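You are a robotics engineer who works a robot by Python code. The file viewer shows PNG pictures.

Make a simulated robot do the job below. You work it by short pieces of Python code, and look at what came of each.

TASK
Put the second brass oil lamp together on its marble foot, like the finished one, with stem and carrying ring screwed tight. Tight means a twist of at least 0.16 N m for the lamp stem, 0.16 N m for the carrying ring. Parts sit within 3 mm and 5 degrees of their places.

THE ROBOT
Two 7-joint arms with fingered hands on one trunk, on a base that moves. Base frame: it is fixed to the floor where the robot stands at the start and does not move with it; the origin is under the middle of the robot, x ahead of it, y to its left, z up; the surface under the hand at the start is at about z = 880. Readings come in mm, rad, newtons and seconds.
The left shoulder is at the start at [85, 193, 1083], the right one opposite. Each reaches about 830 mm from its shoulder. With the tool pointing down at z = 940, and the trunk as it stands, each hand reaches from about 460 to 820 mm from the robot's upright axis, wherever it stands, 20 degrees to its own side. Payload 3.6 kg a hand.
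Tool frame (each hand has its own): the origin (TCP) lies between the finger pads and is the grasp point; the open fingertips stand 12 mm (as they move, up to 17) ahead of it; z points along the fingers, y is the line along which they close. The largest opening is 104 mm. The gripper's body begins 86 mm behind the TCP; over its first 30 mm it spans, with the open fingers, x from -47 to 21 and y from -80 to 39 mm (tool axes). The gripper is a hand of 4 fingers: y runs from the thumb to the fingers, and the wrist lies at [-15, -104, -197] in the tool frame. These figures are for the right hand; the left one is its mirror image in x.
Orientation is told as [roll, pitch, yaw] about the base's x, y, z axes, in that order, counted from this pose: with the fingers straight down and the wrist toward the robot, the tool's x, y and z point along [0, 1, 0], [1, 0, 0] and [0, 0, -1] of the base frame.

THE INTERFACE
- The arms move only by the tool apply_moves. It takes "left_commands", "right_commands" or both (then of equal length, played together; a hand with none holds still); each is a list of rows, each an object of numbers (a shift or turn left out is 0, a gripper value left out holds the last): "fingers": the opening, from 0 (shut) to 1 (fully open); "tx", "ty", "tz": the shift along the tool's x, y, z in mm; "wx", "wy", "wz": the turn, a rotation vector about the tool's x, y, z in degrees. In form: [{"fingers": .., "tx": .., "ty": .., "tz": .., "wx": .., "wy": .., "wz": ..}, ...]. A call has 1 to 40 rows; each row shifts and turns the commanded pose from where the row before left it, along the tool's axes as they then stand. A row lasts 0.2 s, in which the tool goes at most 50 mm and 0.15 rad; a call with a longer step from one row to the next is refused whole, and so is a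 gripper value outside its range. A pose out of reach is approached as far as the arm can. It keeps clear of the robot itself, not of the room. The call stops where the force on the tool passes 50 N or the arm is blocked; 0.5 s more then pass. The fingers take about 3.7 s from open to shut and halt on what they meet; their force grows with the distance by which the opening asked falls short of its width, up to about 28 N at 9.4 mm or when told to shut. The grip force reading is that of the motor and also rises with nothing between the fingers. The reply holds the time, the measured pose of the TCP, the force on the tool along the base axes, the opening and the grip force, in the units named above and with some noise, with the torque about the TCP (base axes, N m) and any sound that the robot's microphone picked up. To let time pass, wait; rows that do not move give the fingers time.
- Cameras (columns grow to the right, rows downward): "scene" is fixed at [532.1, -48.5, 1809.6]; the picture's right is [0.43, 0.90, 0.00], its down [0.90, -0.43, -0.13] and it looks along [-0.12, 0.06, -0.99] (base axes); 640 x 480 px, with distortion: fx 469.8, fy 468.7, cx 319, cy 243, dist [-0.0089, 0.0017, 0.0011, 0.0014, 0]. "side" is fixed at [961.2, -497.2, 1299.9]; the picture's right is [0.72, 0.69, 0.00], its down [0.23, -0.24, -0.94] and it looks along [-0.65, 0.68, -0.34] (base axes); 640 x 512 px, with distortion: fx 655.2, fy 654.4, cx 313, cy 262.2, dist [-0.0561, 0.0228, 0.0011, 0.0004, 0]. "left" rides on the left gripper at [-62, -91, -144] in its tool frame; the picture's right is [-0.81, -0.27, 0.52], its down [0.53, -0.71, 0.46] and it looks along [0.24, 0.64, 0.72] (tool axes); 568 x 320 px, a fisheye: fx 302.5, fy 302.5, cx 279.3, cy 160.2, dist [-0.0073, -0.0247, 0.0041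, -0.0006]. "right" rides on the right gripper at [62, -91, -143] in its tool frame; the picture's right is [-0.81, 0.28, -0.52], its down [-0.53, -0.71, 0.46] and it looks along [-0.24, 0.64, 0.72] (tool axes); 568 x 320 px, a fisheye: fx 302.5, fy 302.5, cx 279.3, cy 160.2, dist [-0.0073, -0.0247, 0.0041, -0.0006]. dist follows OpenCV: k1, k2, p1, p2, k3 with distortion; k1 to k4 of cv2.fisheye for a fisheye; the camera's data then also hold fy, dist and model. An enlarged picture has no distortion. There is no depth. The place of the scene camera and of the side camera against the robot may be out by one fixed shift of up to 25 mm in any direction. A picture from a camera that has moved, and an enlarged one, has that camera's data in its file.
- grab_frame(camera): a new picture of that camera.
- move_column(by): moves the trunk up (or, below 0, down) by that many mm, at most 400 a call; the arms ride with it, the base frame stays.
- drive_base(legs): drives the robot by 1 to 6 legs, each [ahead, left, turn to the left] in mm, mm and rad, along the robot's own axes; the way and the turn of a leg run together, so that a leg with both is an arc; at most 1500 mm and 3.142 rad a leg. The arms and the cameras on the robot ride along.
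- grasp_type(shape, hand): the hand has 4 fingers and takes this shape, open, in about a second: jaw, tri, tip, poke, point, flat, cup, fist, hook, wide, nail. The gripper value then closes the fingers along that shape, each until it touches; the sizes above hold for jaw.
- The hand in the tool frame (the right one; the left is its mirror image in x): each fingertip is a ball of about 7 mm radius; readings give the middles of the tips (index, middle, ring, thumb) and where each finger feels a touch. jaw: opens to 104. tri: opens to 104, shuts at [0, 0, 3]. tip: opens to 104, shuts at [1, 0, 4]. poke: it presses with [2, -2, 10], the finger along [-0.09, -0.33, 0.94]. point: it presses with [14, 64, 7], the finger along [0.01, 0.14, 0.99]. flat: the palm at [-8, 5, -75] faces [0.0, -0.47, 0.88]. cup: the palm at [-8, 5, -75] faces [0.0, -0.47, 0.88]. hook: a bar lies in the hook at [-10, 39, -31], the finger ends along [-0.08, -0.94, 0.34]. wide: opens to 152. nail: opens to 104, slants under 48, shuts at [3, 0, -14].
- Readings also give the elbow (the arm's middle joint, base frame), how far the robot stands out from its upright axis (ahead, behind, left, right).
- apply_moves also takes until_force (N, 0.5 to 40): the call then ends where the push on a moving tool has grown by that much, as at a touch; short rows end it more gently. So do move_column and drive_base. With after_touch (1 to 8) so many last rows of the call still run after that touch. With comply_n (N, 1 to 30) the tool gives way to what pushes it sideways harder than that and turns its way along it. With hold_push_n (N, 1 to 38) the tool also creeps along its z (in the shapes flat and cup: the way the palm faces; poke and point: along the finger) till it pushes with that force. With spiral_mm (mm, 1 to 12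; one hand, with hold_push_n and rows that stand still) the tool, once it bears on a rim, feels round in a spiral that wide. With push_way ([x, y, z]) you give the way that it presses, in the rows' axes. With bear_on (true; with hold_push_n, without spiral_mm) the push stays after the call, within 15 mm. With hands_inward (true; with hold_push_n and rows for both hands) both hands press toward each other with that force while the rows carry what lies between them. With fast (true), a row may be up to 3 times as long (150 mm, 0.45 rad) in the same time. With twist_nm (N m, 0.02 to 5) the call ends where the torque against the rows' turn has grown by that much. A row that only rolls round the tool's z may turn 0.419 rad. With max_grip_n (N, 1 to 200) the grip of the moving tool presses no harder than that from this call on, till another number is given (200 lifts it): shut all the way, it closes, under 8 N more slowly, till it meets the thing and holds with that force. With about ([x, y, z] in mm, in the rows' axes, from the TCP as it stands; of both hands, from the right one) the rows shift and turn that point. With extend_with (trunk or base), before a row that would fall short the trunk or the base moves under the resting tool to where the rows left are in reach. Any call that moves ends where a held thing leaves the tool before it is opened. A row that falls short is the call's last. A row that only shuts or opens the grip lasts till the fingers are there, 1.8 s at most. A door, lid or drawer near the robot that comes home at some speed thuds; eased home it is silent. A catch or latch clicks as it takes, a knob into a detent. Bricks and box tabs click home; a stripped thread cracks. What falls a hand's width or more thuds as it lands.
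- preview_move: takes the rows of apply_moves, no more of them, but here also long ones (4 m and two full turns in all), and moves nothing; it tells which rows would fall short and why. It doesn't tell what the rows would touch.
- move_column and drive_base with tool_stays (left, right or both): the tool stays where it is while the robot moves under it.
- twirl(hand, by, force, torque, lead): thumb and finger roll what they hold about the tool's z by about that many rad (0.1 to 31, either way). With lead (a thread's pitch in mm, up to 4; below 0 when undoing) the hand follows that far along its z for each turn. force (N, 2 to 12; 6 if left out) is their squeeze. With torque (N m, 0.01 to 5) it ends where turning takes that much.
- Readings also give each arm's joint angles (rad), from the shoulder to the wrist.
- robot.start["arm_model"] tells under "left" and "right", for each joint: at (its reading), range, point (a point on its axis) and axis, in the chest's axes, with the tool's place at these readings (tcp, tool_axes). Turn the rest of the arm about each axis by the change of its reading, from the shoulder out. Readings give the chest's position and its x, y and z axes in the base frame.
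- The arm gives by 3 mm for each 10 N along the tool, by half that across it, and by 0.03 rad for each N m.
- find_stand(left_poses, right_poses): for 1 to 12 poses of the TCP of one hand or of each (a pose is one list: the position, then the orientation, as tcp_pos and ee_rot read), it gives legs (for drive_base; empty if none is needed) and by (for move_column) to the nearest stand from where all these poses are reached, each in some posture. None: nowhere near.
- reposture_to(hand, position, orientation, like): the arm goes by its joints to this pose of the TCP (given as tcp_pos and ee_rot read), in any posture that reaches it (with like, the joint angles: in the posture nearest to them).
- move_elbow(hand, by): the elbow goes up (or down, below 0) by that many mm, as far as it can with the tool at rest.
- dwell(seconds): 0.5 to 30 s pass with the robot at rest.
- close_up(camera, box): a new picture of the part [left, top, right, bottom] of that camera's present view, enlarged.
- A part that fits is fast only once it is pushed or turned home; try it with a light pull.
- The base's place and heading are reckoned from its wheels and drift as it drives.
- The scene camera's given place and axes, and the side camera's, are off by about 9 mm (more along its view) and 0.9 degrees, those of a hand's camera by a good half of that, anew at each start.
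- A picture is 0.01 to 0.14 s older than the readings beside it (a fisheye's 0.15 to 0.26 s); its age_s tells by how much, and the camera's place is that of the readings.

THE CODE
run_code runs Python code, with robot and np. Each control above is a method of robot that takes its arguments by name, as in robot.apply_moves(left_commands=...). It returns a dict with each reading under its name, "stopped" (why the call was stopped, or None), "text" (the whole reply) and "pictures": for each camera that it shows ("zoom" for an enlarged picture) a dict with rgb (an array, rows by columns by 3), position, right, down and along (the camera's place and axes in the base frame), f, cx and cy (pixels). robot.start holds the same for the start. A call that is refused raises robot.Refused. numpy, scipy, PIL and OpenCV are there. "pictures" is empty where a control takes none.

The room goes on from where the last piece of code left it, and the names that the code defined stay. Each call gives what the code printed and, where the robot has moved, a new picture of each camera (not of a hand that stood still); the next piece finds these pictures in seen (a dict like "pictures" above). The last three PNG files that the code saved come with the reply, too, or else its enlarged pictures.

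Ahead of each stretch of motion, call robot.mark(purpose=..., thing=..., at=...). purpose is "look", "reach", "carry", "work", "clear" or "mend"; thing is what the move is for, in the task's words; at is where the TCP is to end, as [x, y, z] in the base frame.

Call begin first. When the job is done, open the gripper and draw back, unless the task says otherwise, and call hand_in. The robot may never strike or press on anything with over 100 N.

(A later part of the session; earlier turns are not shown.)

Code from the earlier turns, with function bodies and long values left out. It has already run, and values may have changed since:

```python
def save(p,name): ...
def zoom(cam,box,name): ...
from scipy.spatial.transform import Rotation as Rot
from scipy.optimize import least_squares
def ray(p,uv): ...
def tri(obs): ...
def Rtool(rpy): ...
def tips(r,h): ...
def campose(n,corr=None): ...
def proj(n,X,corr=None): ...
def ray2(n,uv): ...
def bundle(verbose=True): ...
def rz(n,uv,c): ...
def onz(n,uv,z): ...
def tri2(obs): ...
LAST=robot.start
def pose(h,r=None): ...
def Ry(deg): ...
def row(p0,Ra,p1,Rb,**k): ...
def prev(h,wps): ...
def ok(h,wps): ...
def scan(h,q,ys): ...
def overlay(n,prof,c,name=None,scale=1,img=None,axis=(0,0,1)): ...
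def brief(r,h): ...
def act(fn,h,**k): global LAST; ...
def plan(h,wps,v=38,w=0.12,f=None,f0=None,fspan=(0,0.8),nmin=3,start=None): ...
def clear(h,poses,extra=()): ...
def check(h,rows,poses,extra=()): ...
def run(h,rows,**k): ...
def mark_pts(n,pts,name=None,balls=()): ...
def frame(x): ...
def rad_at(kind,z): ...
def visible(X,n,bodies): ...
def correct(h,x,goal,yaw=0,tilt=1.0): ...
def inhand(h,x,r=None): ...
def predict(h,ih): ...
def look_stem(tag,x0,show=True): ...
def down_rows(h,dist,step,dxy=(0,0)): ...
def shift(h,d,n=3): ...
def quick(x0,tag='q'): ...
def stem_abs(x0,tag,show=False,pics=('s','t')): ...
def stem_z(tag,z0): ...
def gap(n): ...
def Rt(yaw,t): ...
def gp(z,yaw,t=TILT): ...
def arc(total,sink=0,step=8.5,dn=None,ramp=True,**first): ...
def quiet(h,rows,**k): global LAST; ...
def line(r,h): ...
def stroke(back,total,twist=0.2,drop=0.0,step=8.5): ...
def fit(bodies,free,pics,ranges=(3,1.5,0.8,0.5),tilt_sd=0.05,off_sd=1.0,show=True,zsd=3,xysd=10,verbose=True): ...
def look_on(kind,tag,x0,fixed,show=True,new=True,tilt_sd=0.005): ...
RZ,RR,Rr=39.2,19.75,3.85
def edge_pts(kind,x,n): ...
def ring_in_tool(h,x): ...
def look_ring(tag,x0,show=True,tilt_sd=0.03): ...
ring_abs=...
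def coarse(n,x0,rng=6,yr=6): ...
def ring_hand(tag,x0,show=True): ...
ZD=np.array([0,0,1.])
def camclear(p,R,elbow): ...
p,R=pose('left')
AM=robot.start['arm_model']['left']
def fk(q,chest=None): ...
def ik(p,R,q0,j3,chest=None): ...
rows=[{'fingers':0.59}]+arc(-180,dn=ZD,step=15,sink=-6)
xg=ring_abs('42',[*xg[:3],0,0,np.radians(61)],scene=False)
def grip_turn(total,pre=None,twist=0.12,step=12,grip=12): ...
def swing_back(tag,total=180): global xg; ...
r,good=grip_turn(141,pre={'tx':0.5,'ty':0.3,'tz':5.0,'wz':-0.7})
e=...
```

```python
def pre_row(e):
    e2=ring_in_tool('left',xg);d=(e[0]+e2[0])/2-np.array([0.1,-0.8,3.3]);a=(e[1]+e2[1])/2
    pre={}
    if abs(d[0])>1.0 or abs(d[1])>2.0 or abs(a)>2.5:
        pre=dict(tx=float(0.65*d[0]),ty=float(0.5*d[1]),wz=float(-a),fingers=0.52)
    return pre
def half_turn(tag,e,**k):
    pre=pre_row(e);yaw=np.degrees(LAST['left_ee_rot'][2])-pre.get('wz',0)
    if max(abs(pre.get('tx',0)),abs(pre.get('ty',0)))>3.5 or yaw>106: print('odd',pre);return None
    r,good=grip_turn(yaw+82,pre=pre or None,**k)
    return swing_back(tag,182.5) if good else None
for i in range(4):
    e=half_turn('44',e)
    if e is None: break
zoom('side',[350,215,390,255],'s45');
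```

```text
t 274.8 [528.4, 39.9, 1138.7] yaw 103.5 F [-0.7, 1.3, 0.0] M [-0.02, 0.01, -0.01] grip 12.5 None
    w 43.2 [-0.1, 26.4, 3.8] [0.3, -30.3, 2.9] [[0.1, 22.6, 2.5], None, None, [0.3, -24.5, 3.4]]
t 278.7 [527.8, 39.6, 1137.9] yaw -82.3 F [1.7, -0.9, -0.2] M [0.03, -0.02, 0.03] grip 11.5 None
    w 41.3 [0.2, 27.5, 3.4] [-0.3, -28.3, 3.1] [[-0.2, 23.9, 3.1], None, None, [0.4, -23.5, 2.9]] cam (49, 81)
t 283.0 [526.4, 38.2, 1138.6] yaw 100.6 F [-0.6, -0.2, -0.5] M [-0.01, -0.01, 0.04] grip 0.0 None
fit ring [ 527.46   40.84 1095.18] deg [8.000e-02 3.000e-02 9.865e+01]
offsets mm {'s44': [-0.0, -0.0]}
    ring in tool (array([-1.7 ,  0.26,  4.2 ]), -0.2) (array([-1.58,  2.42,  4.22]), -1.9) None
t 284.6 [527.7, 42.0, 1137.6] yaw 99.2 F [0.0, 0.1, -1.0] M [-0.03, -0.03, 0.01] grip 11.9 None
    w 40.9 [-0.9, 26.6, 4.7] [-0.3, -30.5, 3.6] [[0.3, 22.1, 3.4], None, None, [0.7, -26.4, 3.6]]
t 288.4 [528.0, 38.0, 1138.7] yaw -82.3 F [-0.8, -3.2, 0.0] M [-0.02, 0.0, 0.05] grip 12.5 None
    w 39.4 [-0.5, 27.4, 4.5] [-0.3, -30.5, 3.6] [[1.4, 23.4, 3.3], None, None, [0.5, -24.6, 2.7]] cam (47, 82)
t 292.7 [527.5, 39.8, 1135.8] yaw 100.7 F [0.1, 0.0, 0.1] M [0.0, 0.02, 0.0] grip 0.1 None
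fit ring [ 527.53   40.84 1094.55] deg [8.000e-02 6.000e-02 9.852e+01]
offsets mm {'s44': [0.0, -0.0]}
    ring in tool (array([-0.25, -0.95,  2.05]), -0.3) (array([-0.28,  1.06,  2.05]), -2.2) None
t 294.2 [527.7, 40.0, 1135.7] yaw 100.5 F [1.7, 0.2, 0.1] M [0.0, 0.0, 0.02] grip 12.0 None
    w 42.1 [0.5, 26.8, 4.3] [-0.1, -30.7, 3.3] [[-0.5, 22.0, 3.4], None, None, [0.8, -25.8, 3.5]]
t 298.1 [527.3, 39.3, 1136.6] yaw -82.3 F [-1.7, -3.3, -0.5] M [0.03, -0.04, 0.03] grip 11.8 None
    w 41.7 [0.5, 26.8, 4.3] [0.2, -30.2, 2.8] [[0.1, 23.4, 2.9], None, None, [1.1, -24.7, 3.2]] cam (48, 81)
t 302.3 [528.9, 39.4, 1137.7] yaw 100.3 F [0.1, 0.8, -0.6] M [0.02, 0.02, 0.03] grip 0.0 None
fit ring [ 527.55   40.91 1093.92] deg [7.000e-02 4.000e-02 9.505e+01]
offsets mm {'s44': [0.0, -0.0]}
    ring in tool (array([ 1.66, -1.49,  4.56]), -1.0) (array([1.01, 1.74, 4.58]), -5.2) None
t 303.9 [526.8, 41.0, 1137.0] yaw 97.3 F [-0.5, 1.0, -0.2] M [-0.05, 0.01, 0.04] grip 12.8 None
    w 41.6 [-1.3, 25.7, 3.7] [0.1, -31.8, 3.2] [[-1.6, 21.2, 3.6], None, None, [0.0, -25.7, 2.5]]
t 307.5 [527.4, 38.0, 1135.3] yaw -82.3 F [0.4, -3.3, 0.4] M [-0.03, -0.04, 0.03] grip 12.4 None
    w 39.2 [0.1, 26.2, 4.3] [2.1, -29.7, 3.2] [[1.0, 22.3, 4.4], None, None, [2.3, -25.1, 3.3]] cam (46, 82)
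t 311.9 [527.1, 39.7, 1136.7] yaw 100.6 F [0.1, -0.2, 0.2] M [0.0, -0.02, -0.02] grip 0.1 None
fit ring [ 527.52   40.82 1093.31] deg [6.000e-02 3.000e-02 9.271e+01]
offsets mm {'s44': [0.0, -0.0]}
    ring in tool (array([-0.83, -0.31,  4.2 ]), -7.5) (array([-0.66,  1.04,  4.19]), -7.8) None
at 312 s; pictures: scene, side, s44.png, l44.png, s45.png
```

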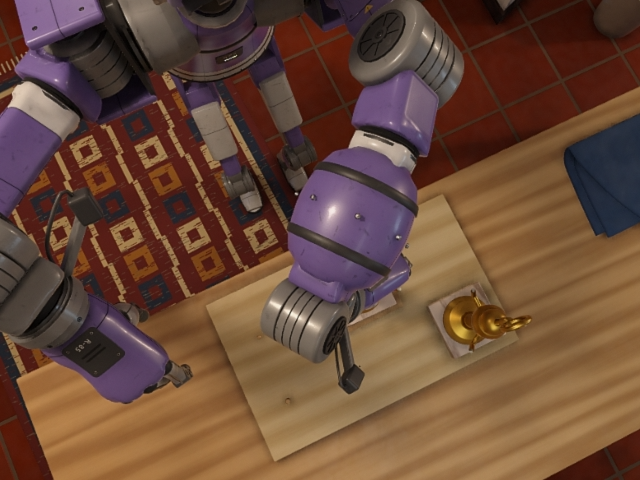

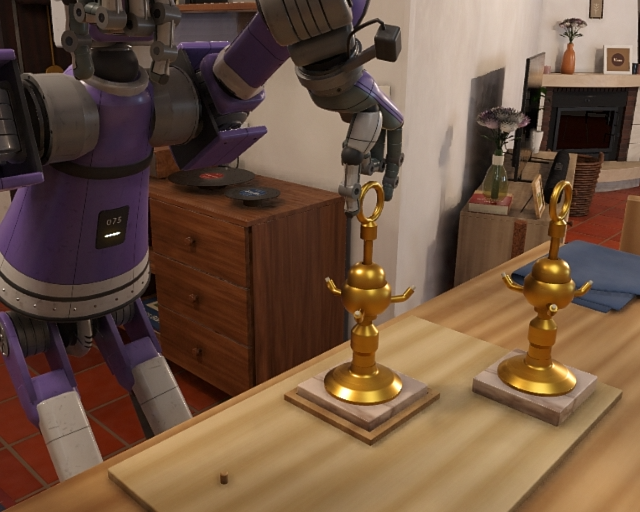

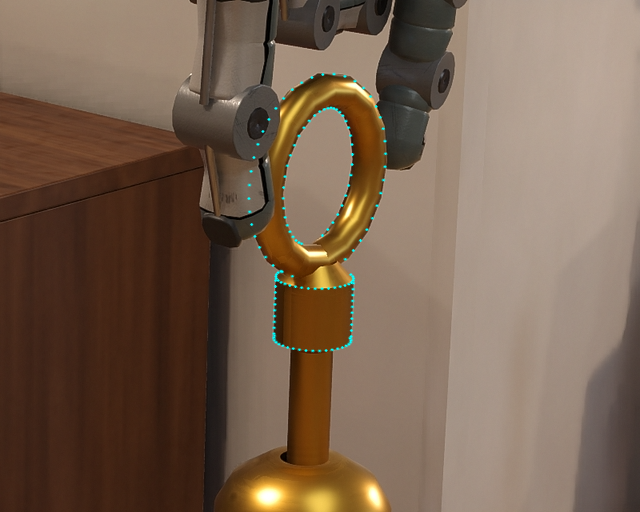

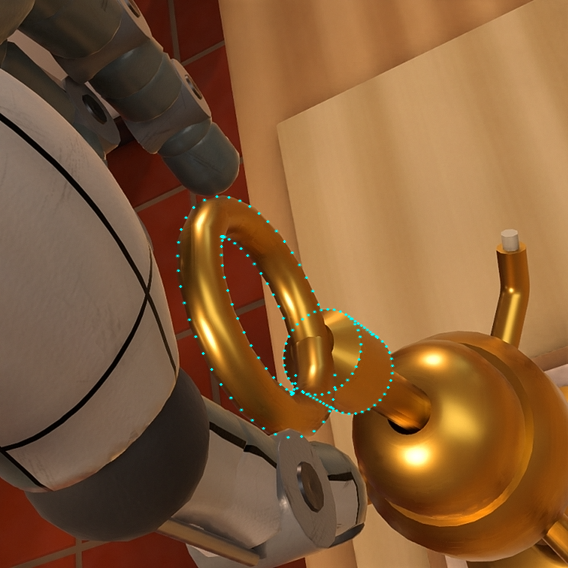

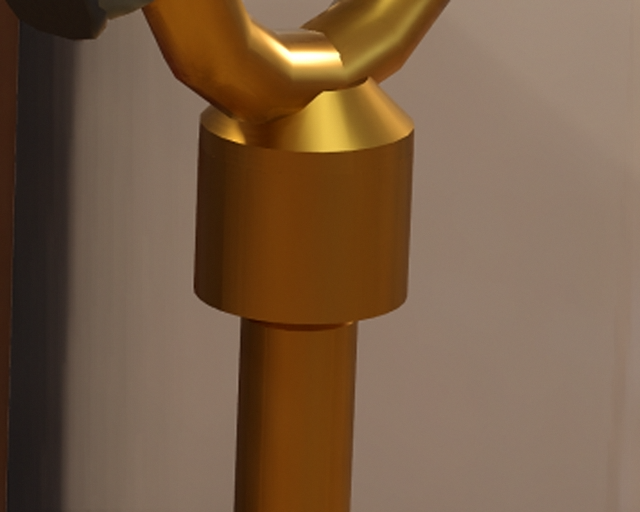

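```python
xf=fit({'ring':[667.9,200.8,1091.7,0,0,np.radians(-95)]},['ring'],['s_fin3','t_fin'],off_sd=0.01,tilt_sd=0.002,xysd=1,zsd=2,show=False)['ring']
e=half_turn('46',e)
```

```text
fit ring [ 667.68  201.28 1091.78] deg [ -0.23   0.24 -89.82]
offsets mm {'s_fin3': [0.01, -0.0], 't_fin': [-0.01, -0.01]}
t 313.4 [527.5, 40.6, 1137.2] yaw 93.0 F [0.1, -0.1, 0.9] M [-0.05, 0.01, -0.01] grip 12.1 None
    w 42.3 [-0.1, 24.3, 4.6] [-1.3, -31.8, 3.3] [[0.0, 20.8, 4.1], None, None, [-0.7, -26.6, 3.9]]
t 317.0 [527.2, 39.4, 1137.9] yaw -82.0 F [0.2, -2.8, -0.3] M [-0.08, 0.01, 0.04] grip 12.3 None
    w 41.1 [-0.3, 26.8, 4.9] [0.0, -29.9, 2.4] [[-0.1, 22.6, 4.7], None, None, [0.2, -25.0, 4.1]] cam (47, 82)
t 321.3 [528.0, 41.6, 1133.6] yaw 100.7 F [-0.8, -0.4, -0.4] M [0.02, 0.0, 0.01] grip 0.1 None
fit ring [ 527.46   40.88 1092.72] deg [7.000e-02 4.000e-02 9.808e+01]
offsets mm {'s46': [0.0, -0.0]}
    ring in tool (array([ 1.68, -2.33,  1.68]), -0.9) (array([ 0.61, -0.59,  1.69]), -2.6) None
at 321 s; pictures: scene, left, side, s46.png, l46.png
```

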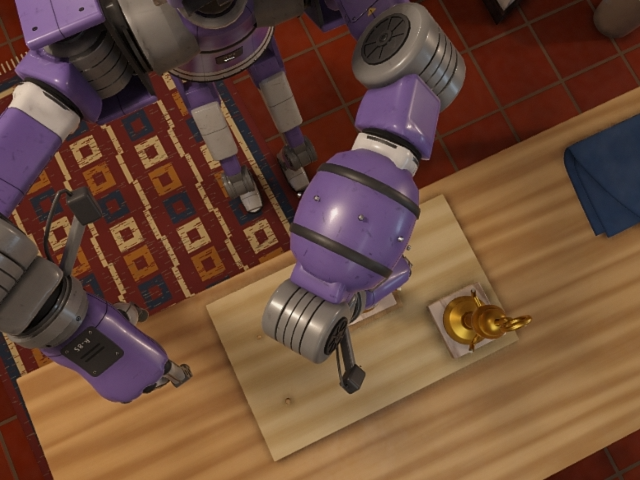

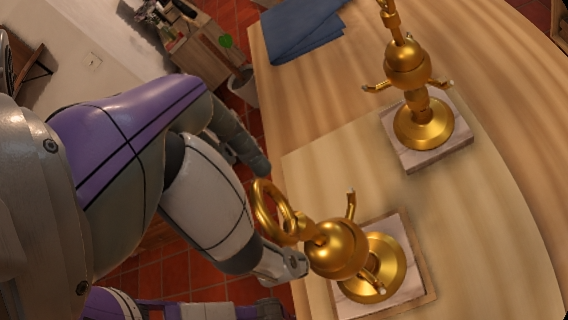

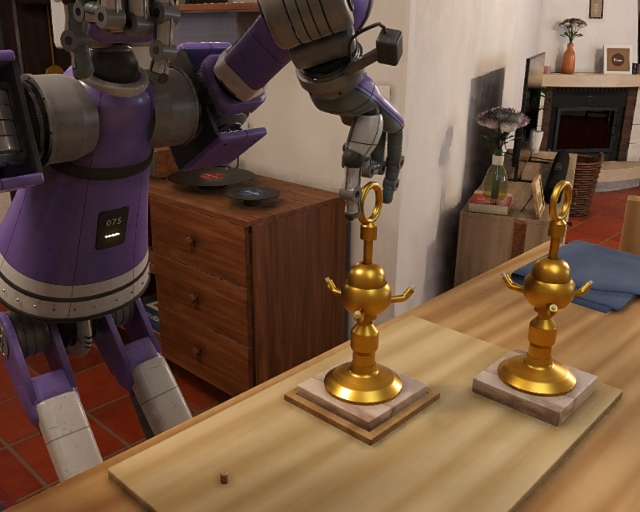

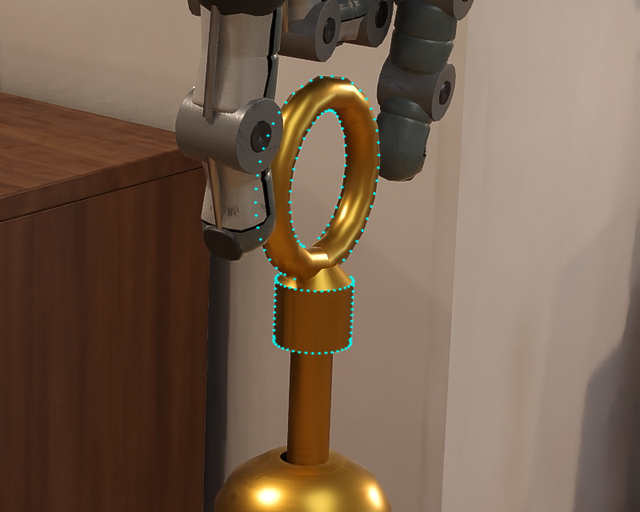

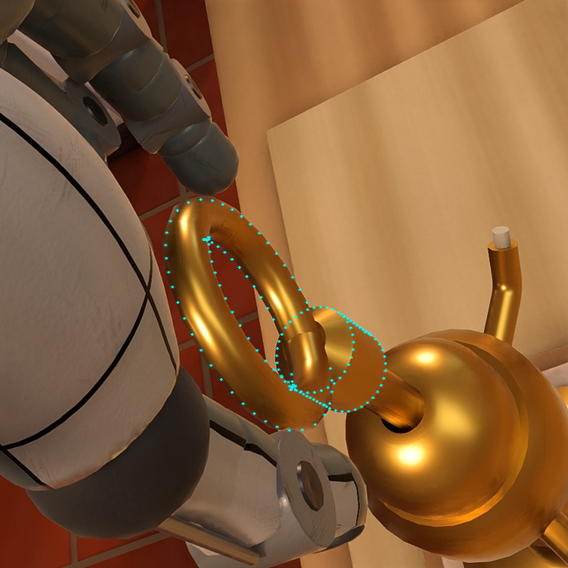

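```python
e=half_turn('47',e,twist=0.2,step=7,grip=22)
brief(LAST,'left') if e is None else None
```

```text
t 323.0 [524.0, 40.8, 1133.3] yaw 98.8 F [-3.4, -1.2, -0.4] M [0.06, 0.03, 0.05] grip 21.7 None
    w 39.2 [-3.8, 24.9, 4.3] [2.7, -29.9, 3.1] [[-3.8, 22.5, 3.1], None, None, [0.7, -26.4, 1.3]]
t 328.4 [530.1, 44.0, 1135.4] yaw -56.2 F [2.8, 2.5, -0.6] M [-0.04, 0.05, 0.04] grip 21.9 stopped in row 23 (left hand): the held thing left the tool; the commanded pose is now the measured one
    w 4.8 [-3.2, -2.3, -0.3] [4.4, -7.5, 1.1] [[-10.3, 10.1, -16.9], None, None, None] cam (1, 94)
t 328.4 stopped: stopped in row 23 (left hand): the held thing left the tool; the commanded pose is now the measured one
   tcp_pos [530.1, 44.0, 1135.4]
   ee_rot [0.0, -0.012, -0.981]
   ft_force [2.8, 2.5, -0.6]
   moment [-0.04, 0.05, 0.04]
   gripper_width 4.8
   gripper_force 21.9
   fingertips [[-3.2, -2.3, -0.3], [9.5, -1.5, -58.9], [24.7, -4.5, -66.4], [4.4, -7.5, 1.1]]
   joint angles [2.405, 0.677, -1.63, 1.681, 1.854, -1.058, 0.04]
  * left joints allow a turn about the tool's z of [1.571, -2.967]
  * left_mean force [0.32, 0.09, 0.07]
  * left_touch [[-10.3, 10.1, -16.9], None, None, None]
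  * right_mean force [0.04, 0.04, -0.14]
  * right joints allow a turn about the tool's z of [1.047, -0.349]
  * right_touch [[-0.1, 22.0, 3.1], None, None, [-0.2, -25.2, 3.5]]
  * stopped in row 6 (right hand) the force on the tool changed by as much as was asked; the commanded pose now lies on the row's line, as far along as the tool got
  * stopped in row 11 (right hand) the force on the tool changed by as much as was asked; the commanded pose now lies on the row's line, as far along as the tool got
  * fingers rolled 6.301
  * strokes 8
  * stopped in row 35 (right hand) the torque grew by the amount asked; the commanded pose is now the measured one
  * stopped in row 25 (left hand) the force on the tool changed by as much as was asked; the commanded pose now lies on the row's line, as far along as the tool got
  * stopped in row 19 (left hand) the force on the tool changed by as much as was asked; the commanded pose now lies on the row's line, as far along as the tool got
  * stopped in row 15 (right hand) the force on the tool changed by as much as was asked; the commanded pose now lies on the row's line, as far along as the tool got
  * stopped in row 23 (left hand) the held thing left the tool; the commanded pose is now the measured one
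at 329 s; pictures: scene, left, side
```

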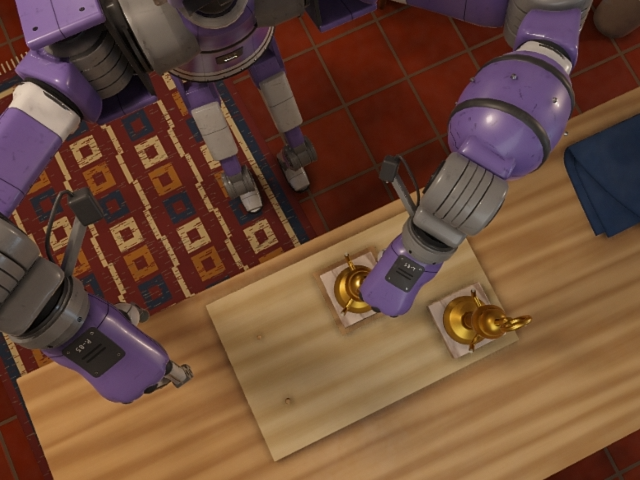

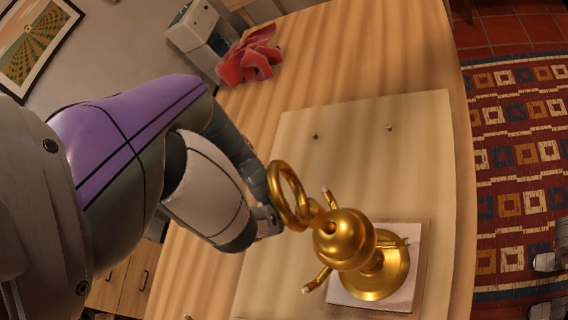

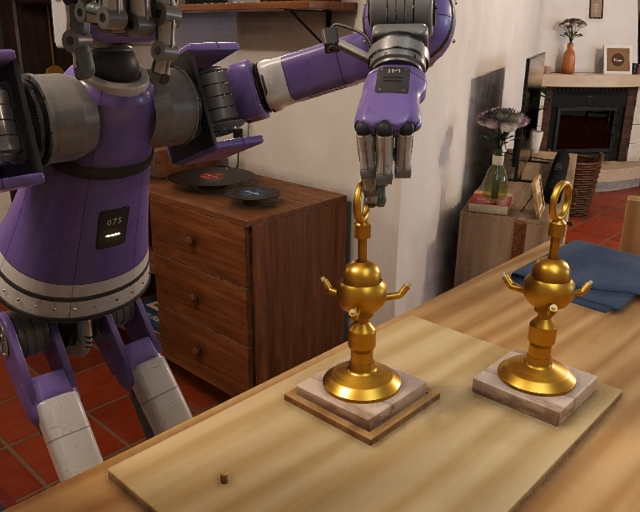

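```python
p,R=pose('left');tg=p+R@np.array([10.,0,0])
robot.mark(purpose='mend',thing='carrying ring',at=[float(a) for a in tg])
r=run('left',[{'tx':1.25}]*8+[{},{}])
zoom('side',[280,150,450,450],'s48');zoom('left',[205,120,365,280],'l48');zoom('right',[20,10,150,180],'r48');
```

```text
t 331.1 stopped: None
   tcp_pos [537.1, 46.9, 1136.2]
   ee_rot [0.001, -0.01, -0.981]
   ft_force [3.8, -0.5, -1.0]
   moment [0.04, 0.04, 0.02]
   gripper_width 0.0
   gripper_force 2.9
   fingertips [[-5.2, -3.4, 1.3], [9.5, -3.2, -53.6], [25.3, -5.2, -62.8], [5.9, 0.0, -0.9]]
   joint angles [2.396, 0.675, -1.625, 1.649, 1.862, -1.066, 0.009]
  * left_mean force [3.59, -0.54, -0.53]
  * left_touch [[-12.5, 1.7, -16.2], None, None, None]
  * right_mean force [-0.24, 0.24, -0.06]
  * left joints allow a turn about the tool's z of [1.571, -2.967]
at 331 s; pictures: scene, left, side, s48.png, l48.png, r48.png
```

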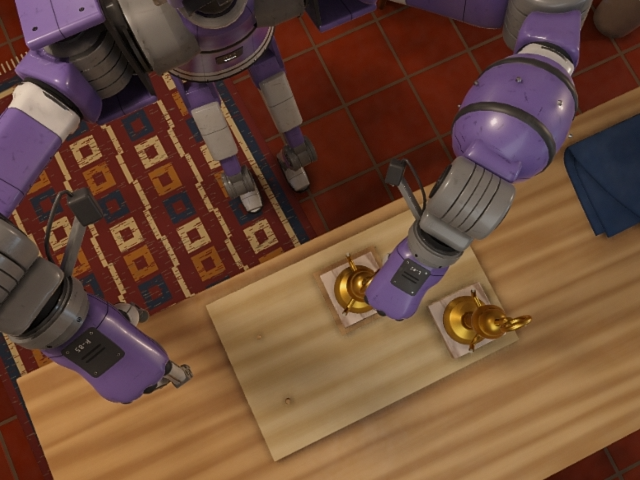

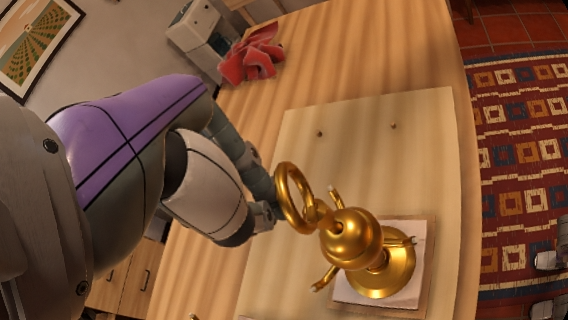

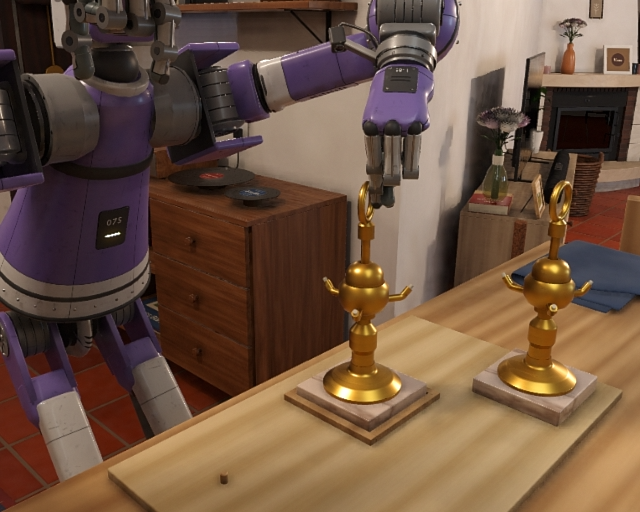

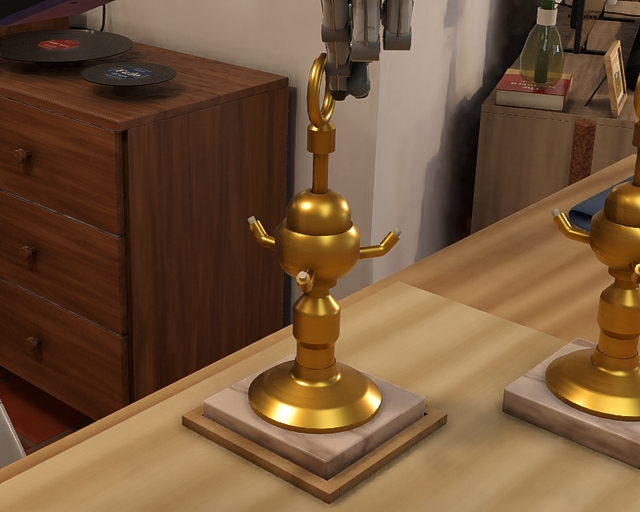

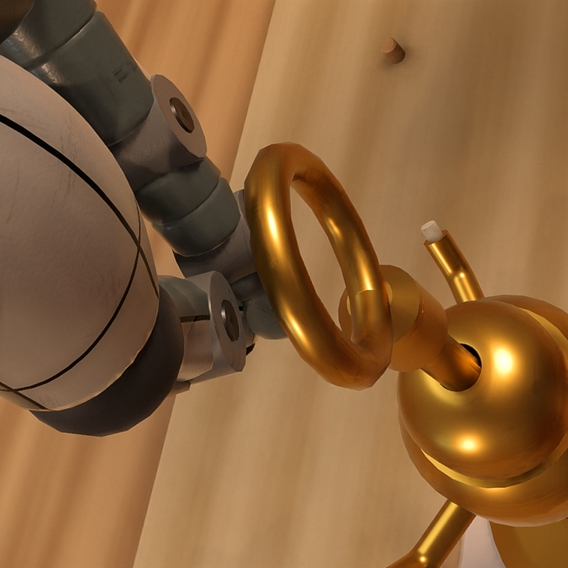

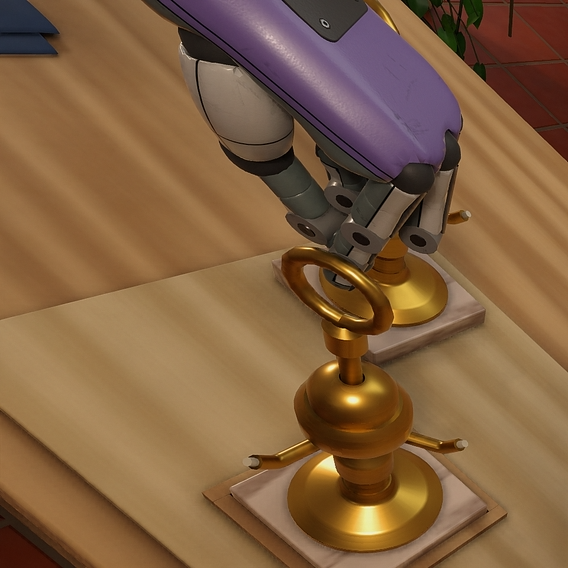

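```python
r=run('left',[{'tx':1.2,'ty':0.35}]*8+[{},{}])
zoom('side',[320,280,410,385],'s49');zoom('side',[330,165,410,275],'s49u');zoom('right',[40,40,125,170],'r49');zoom('left',[215,120,395,300],'l49')
```

```text
t 333.6 stopped: None
   tcp_pos [545.7, 50.7, 1135.1]
   ee_rot [0.002, -0.005, -0.98]
   ft_force [-0.1, -0.3, 0.7]
   moment [-0.02, 0.0, -0.02]
   gripper_width 0.0
   gripper_force 2.7
   fingertips [[-6.0, -3.9, 2.6], [8.7, -2.5, -58.3], [24.8, -4.8, -65.0], [6.0, -3.5, -1.1]]
   joint angles [2.384, 0.665, -1.618, 1.607, 1.869, -1.079, -0.023]
  * left_mean force [0.2, -0.07, 0.11]
  * right_mean force [0.03, -0.06, -0.28]
  * left joints allow a turn about the tool's z of [1.396, -2.967]
at 334 s; pictures: scene, left, side, s49u.png, r49.png, l49.png
```

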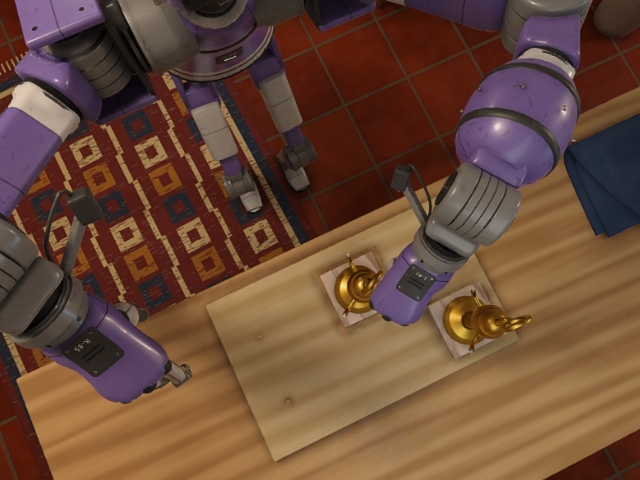

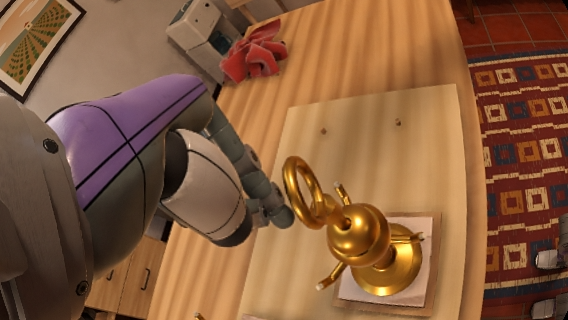

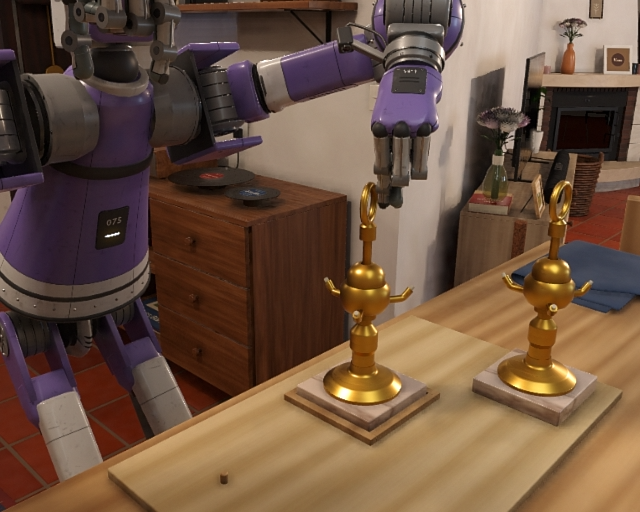

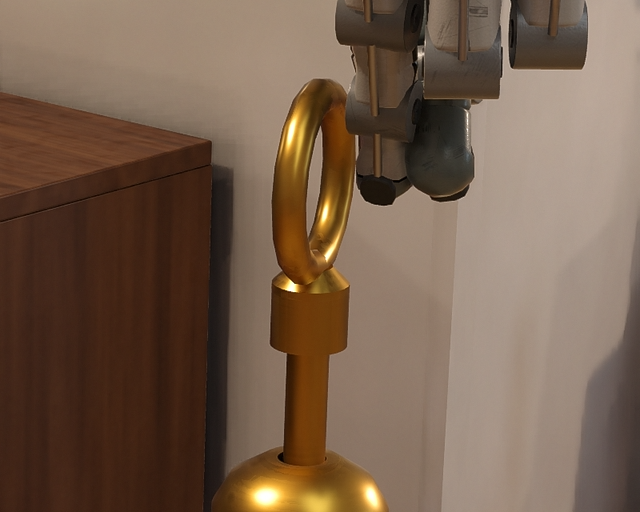

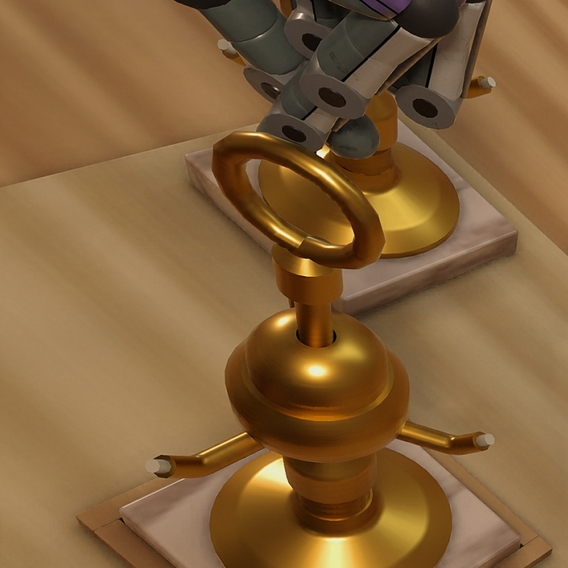

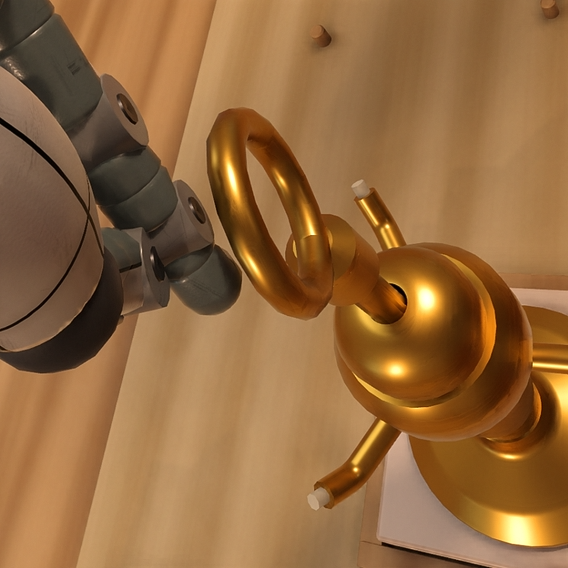

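```python
zoom('scene',[335,250,405,320],'t49')
B=fit({'stem':[527.2,39.8,941.7,0,0],'res':[527.5,39.5,1006,0,0],'lid':[527.5,39.5,1041.8,0,0],'ring':[527,40,1092.1,0,0,np.radians(-67)]},['stem','res','lid','ring'],['s49','s49u','t49'],off_sd=0.01,xysd=1,tilt_sd=0.002,zsd=0.5,ranges=(1.5,0.8,0.5),show=False)
xg=B['ring'];yw=np.degrees(xg[5])
r=run('left',[{'fingers':0.58}],max_grip_n=28)
rows,poses=plan('left',[((xg[0]+0.7,xg[1]-0.3,1135),yw+40)],v=8)
r=run('left',rows+[{}])
def ring_hand(tag,x0,show=True):
    zoom('left',[205,120,365,280],'l'+tag)
    x=fit({'ring':coarse('l'+tag,x0,yr=2)},['ring'],['l'+tag],off_sd=0.01,tilt_sd=0.001,zsd=0.05,ranges=(0.8,0.5),show=show,verbose=False)['ring']
    return ring_in_tool('left',x)
print(ring_hand('50',xg),ring_in_tool('left',xg))
zoom('side',[325,140,425,250],'s50');mark_pts('s50',[xg[:3]+[0,0,RZ]],balls=tips(LAST,'left'));
```

```text
fit stem [527.38  39.27 941.63] deg [0.05 0.05]
fit res [ 526.84   38.68 1006.13] deg [ 0.02 -0.04]
fit lid [ 527.07   38.98 1041.44] deg [ 0.04 -0.  ]
fit ring [ 527.26   39.66 1092.28] deg [ -0.07   0.14 -67.49]
offsets mm {'s49': [0.01, -0.0], 's49u': [0.01, -0.0], 't49': [-0.02, -0.01]}
t 335.1 stopped: None
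   tcp_pos [545.7, 50.7, 1135.2]
   ee_rot [0.002, -0.005, -0.98]
   ft_force [-0.9, -0.8, 0.8]
   moment [0.03, 0.0, 0.0]
   gripper_width 61.8
   gripper_force 0.0
   fingertips [[-0.7, 36.4, 3.6], [9.3, -4.7, -46.8], [24.7, -7.1, -56.8], [0.8, -38.6, 2.8]]
   joint angles [2.384, 0.665, -1.618, 1.607, 1.869, -1.079, -0.023]
  * left_mean force [-0.02, 0.01, -0.12]
  * right_mean force [0.1, 0.01, -0.05]
  * left joints allow a turn about the tool's z of [1.396, -2.967]
t 336.8 stopped: None
   tcp_pos [528.3, 39.2, 1134.8]
   ee_rot [-0.003, -0.003, -0.482]
   ft_force [0.0, 0.6, 0.4]
   moment [0.01, 0.01, 0.03]
   gripper_width 63.0
   gripper_force 0.1
   fingertips [[0.1, 36.5, 4.0], [9.3, -4.7, -46.8], [24.7, -7.1, -56.8], [0.1, -38.0, 2.9]]
   joint angles [2.545, 0.635, -1.763, 1.829, 1.56, -1.091, 0.782]
  * left joints allow a turn about the tool's z of [2.094, -2.443]
(array([-1.17,  0.55,  3.34]), -39.2) (array([-0.  , -1.23,  3.32]), -39.9)
at 337 s; pictures: scene, left, side, t49.png, l50.png, s50.png
```

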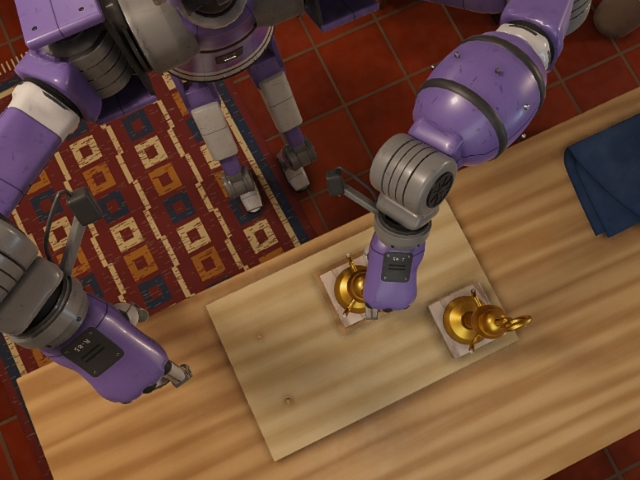

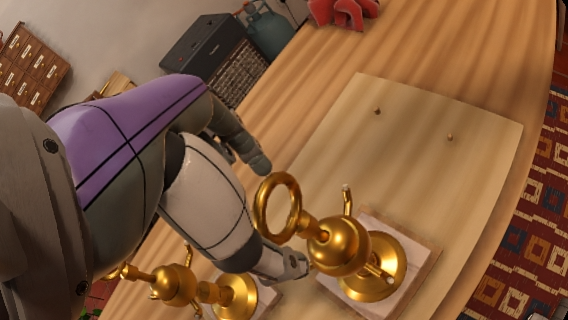

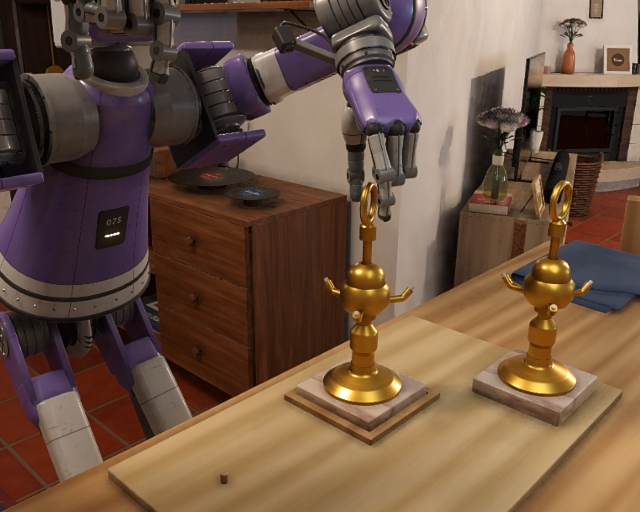

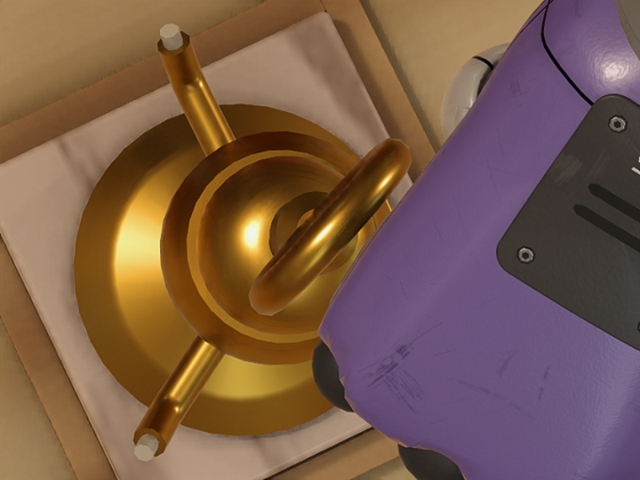

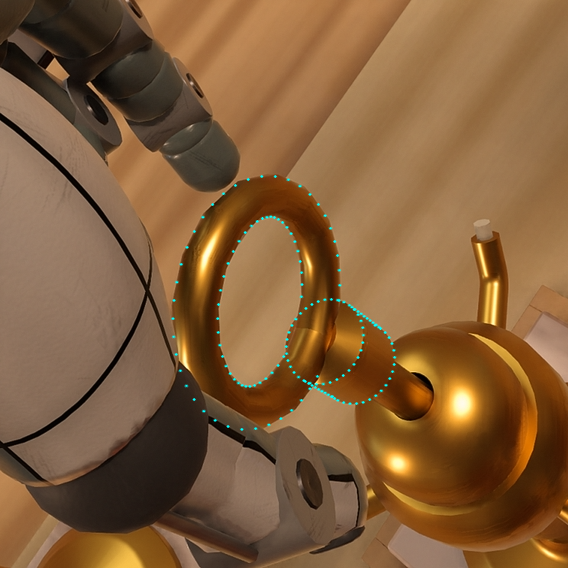

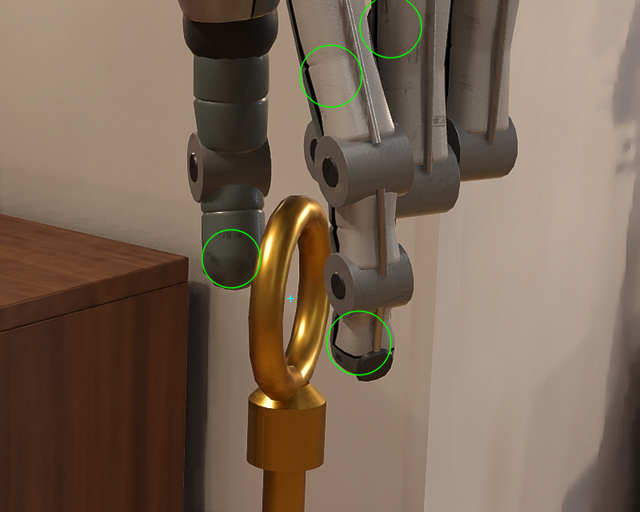

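```python
robot.mark(purpose='work',thing='carrying ring',at=[528.,39.5,1134.5])
r=run('left',[{'fingers':0.27}])
r=run('left',arc(60,dn=ZD,step=6),twist_nm=0.2)
xg=ring_abs('51',[*xg[:2],xg[2]-0.15,0,0,LAST['left_ee_rot'][2]-np.radians(30)],scene=False)
print(ring_hand('51',xg),ring_in_tool('left',xg),camclear(*pose('left'),LAST['left_elbow']))
for y0 in(100,105,110):
    s,_=ok('left',[((528,40,1135),y) for y in list(range(-75,y0,15))+[y0]]);print(y0,s)
```

```text
t 338.1 stopped: None
   tcp_pos [528.5, 38.7, 1134.7]
   ee_rot [-0.003, -0.003, -0.484]
   ft_force [-0.5, -0.1, -0.4]
   moment [0.02, -0.01, 0.0]
   gripper_width 24.7
   gripper_force 0.0
   fingertips [[-0.6, 19.2, 4.3], [9.3, -4.7, -46.8], [24.7, -7.1, -56.8], [0.0, -20.4, 2.4]]
   joint angles [2.543, 0.634, -1.763, 1.827, 1.56, -1.091, 0.78]
  * left_mean force [-0.25, 0.11, -0.07]
  * right_mean force [-0.37, -0.06, 0.08]
  * left joints allow a turn about the tool's z of [2.094, -2.443]
t 340.8 stopped: None
   tcp_pos [527.9, 39.4, 1134.4]
   ee_rot [0.002, -0.004, -1.526]
   ft_force [0.3, 1.7, 0.3]
   moment [0.01, 0.02, 0.16]
   gripper_width 25.4
   gripper_force 1.1
   fingertips [[-0.1, 17.1, 3.3], [7.8, -4.0, -53.5], [24.6, -5.7, -61.3], [-4.0, -19.0, 3.6]]
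   joint angles [2.258, 0.571, -1.468, 1.403, 2.121, -1.307, -0.667]
  * left_touch [[-4.4, 19.8, -1.1], None, None, [2.4, -17.7, 1.9]]
  * left joints allow a turn about the tool's z of [1.047, -3.491]
fit ring [ 527.1    39.83 1092.08] deg [-6.0000e-02  2.0000e-02 -1.1069e+02]
offsets mm {'s51': [0.0, 0.0]}
(array([1.46, 1.43, 3.14]), -22.5) (array([-0.82, -0.49,  3.12]), -23.3) (56, 76)
100 None
105 None
110 None
at 341 s; pictures: scene, left, side, s51.png, l51.png
```

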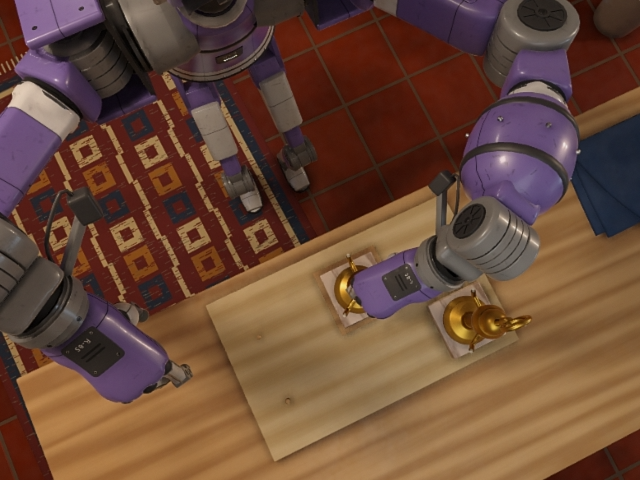

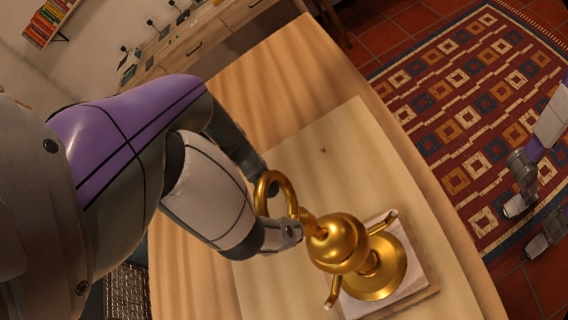

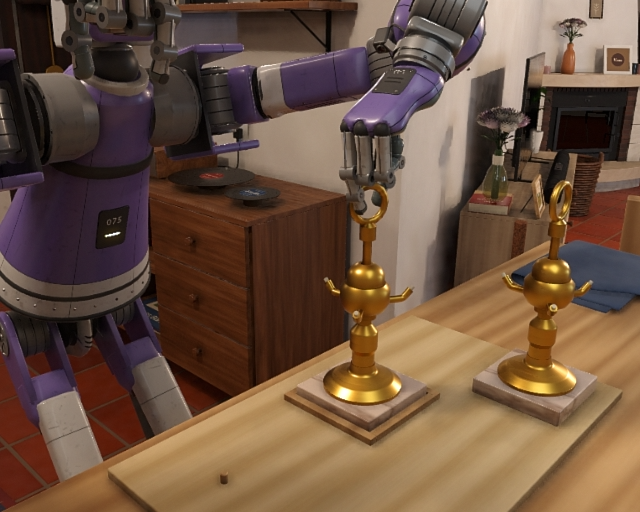

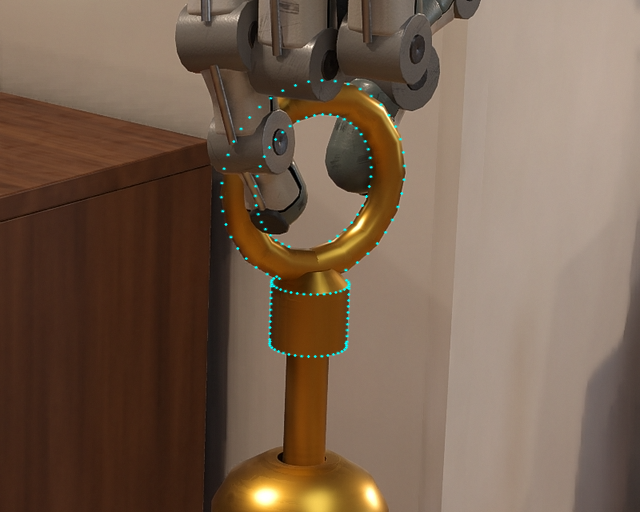

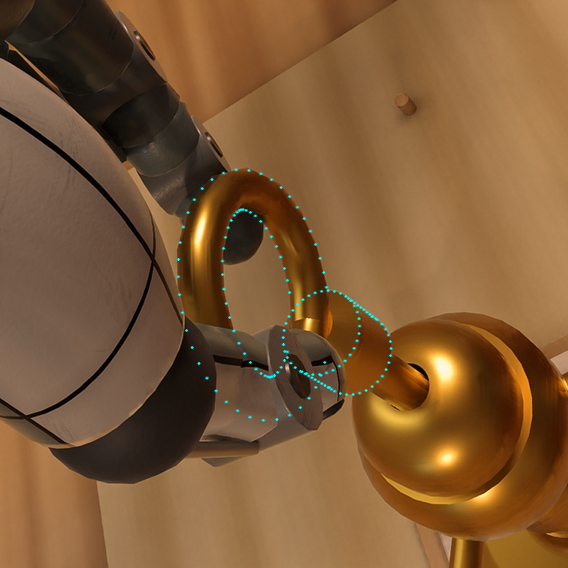

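```python
r=run('left',[{'wz':1.5}]*6+[{},{}],twist_nm=0.07)
xg=ring_abs('52',xg,scene=False)
print(ring_hand('52',xg),ring_in_tool('left',xg),camclear(*pose('left'),LAST['left_elbow']))
```

```text
t 343.7 stopped: None
   tcp_pos [528.3, 39.6, 1134.7]
   ee_rot [0.002, -0.006, -1.675]
   ft_force [2.6, 0.7, 0.1]
   moment [0.01, 0.0, 0.23]
   gripper_width 25.7
   gripper_force 0.3
   fingertips [[-0.2, 19.6, 3.7], [9.2, -4.3, -49.0], [25.1, -7.5, -56.7], [-4.7, -19.6, 2.3]]
   joint angles [2.244, 0.525, -1.447, 1.311, 2.178, -1.4, -0.838]
  * left_mean force [2.72, 0.57, 0.26]
  * left_touch [[-3.5, 21.0, -0.7], None, None, [0.4, -18.1, 3.7]]
  * right_mean force [-0.25, 0.37, -0.07]
  * left joints allow a turn about the tool's z of [0.873, -3.665]
fit ring [ 526.67   40.18 1091.93] deg [-9.0000e-02 -1.0000e-02 -1.1657e+02]
offsets mm {'s52': [0.0, -0.0]}
(array([2.26, 2.42, 3.56]), -19.5) (array([-1.75, -0.41,  3.56]), -20.6) (68, 65)
at 344 s; pictures: scene, left, side, s52.png, l52.png
```

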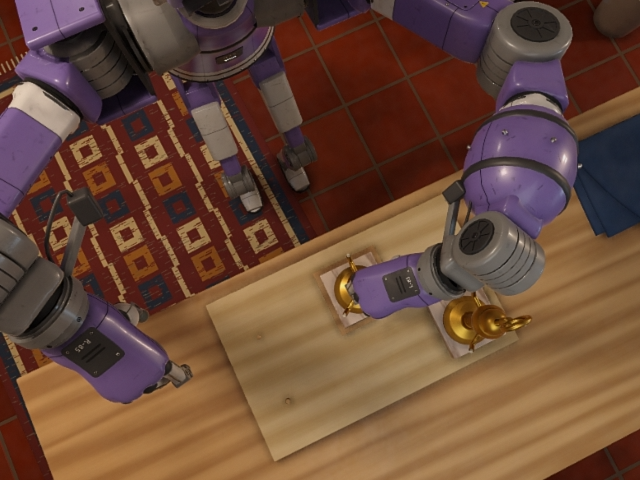

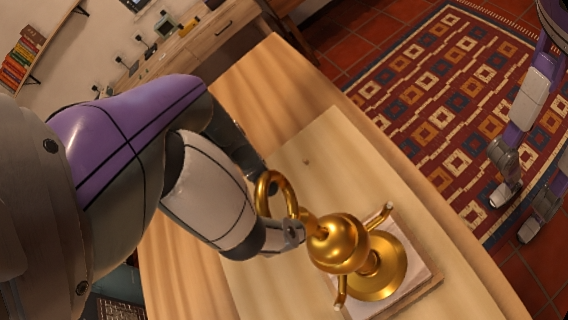

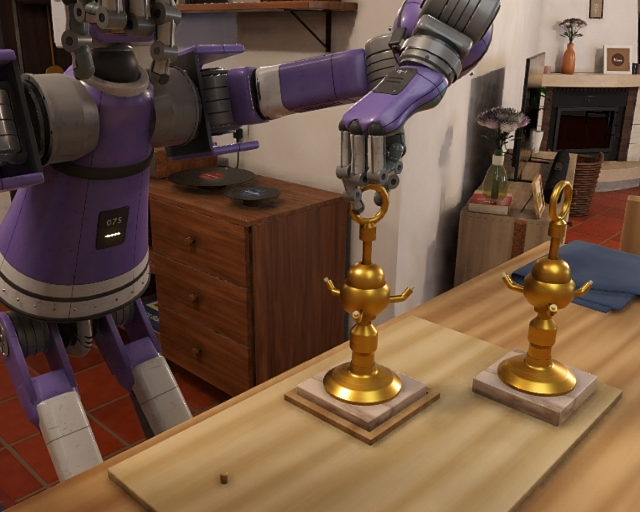

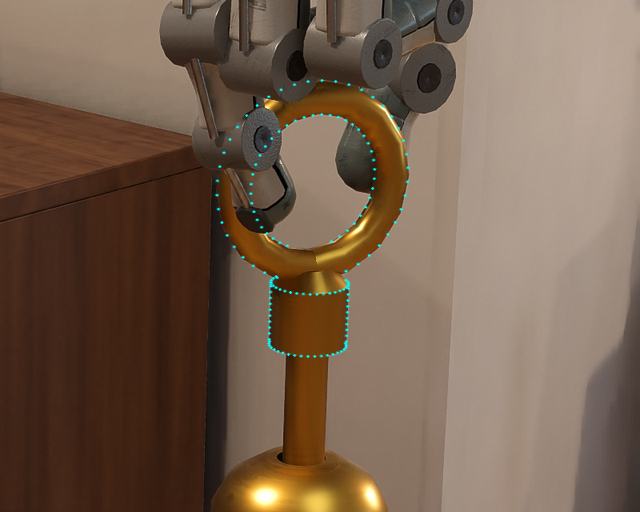

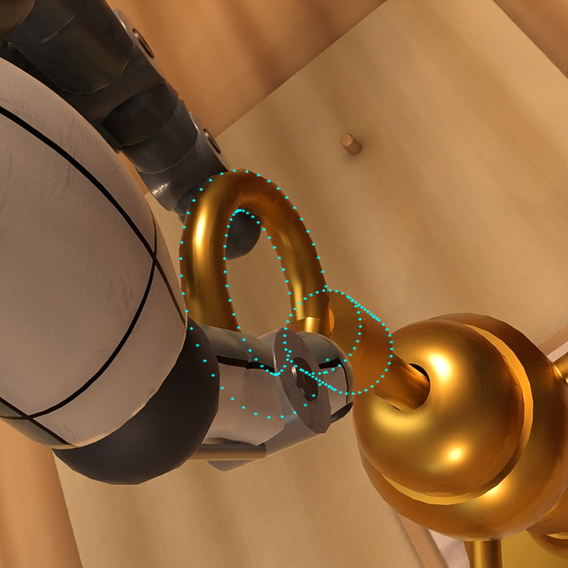

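```python
ms=[]
for i in range(4):
    r=robot.dwell(seconds=0.5);LAST={**LAST,**r};ms.append(r['left_moment'][2])
print(ms,np.mean(ms),r['left_mean force'],[k for k in r if 'sound' in k or 'heard' in k])
```

```text
[0.26, 0.24, 0.24, 0.22] 0.24 [2.72, 0.69, -0.17] []
at 346 s; pictures: scene, side
```

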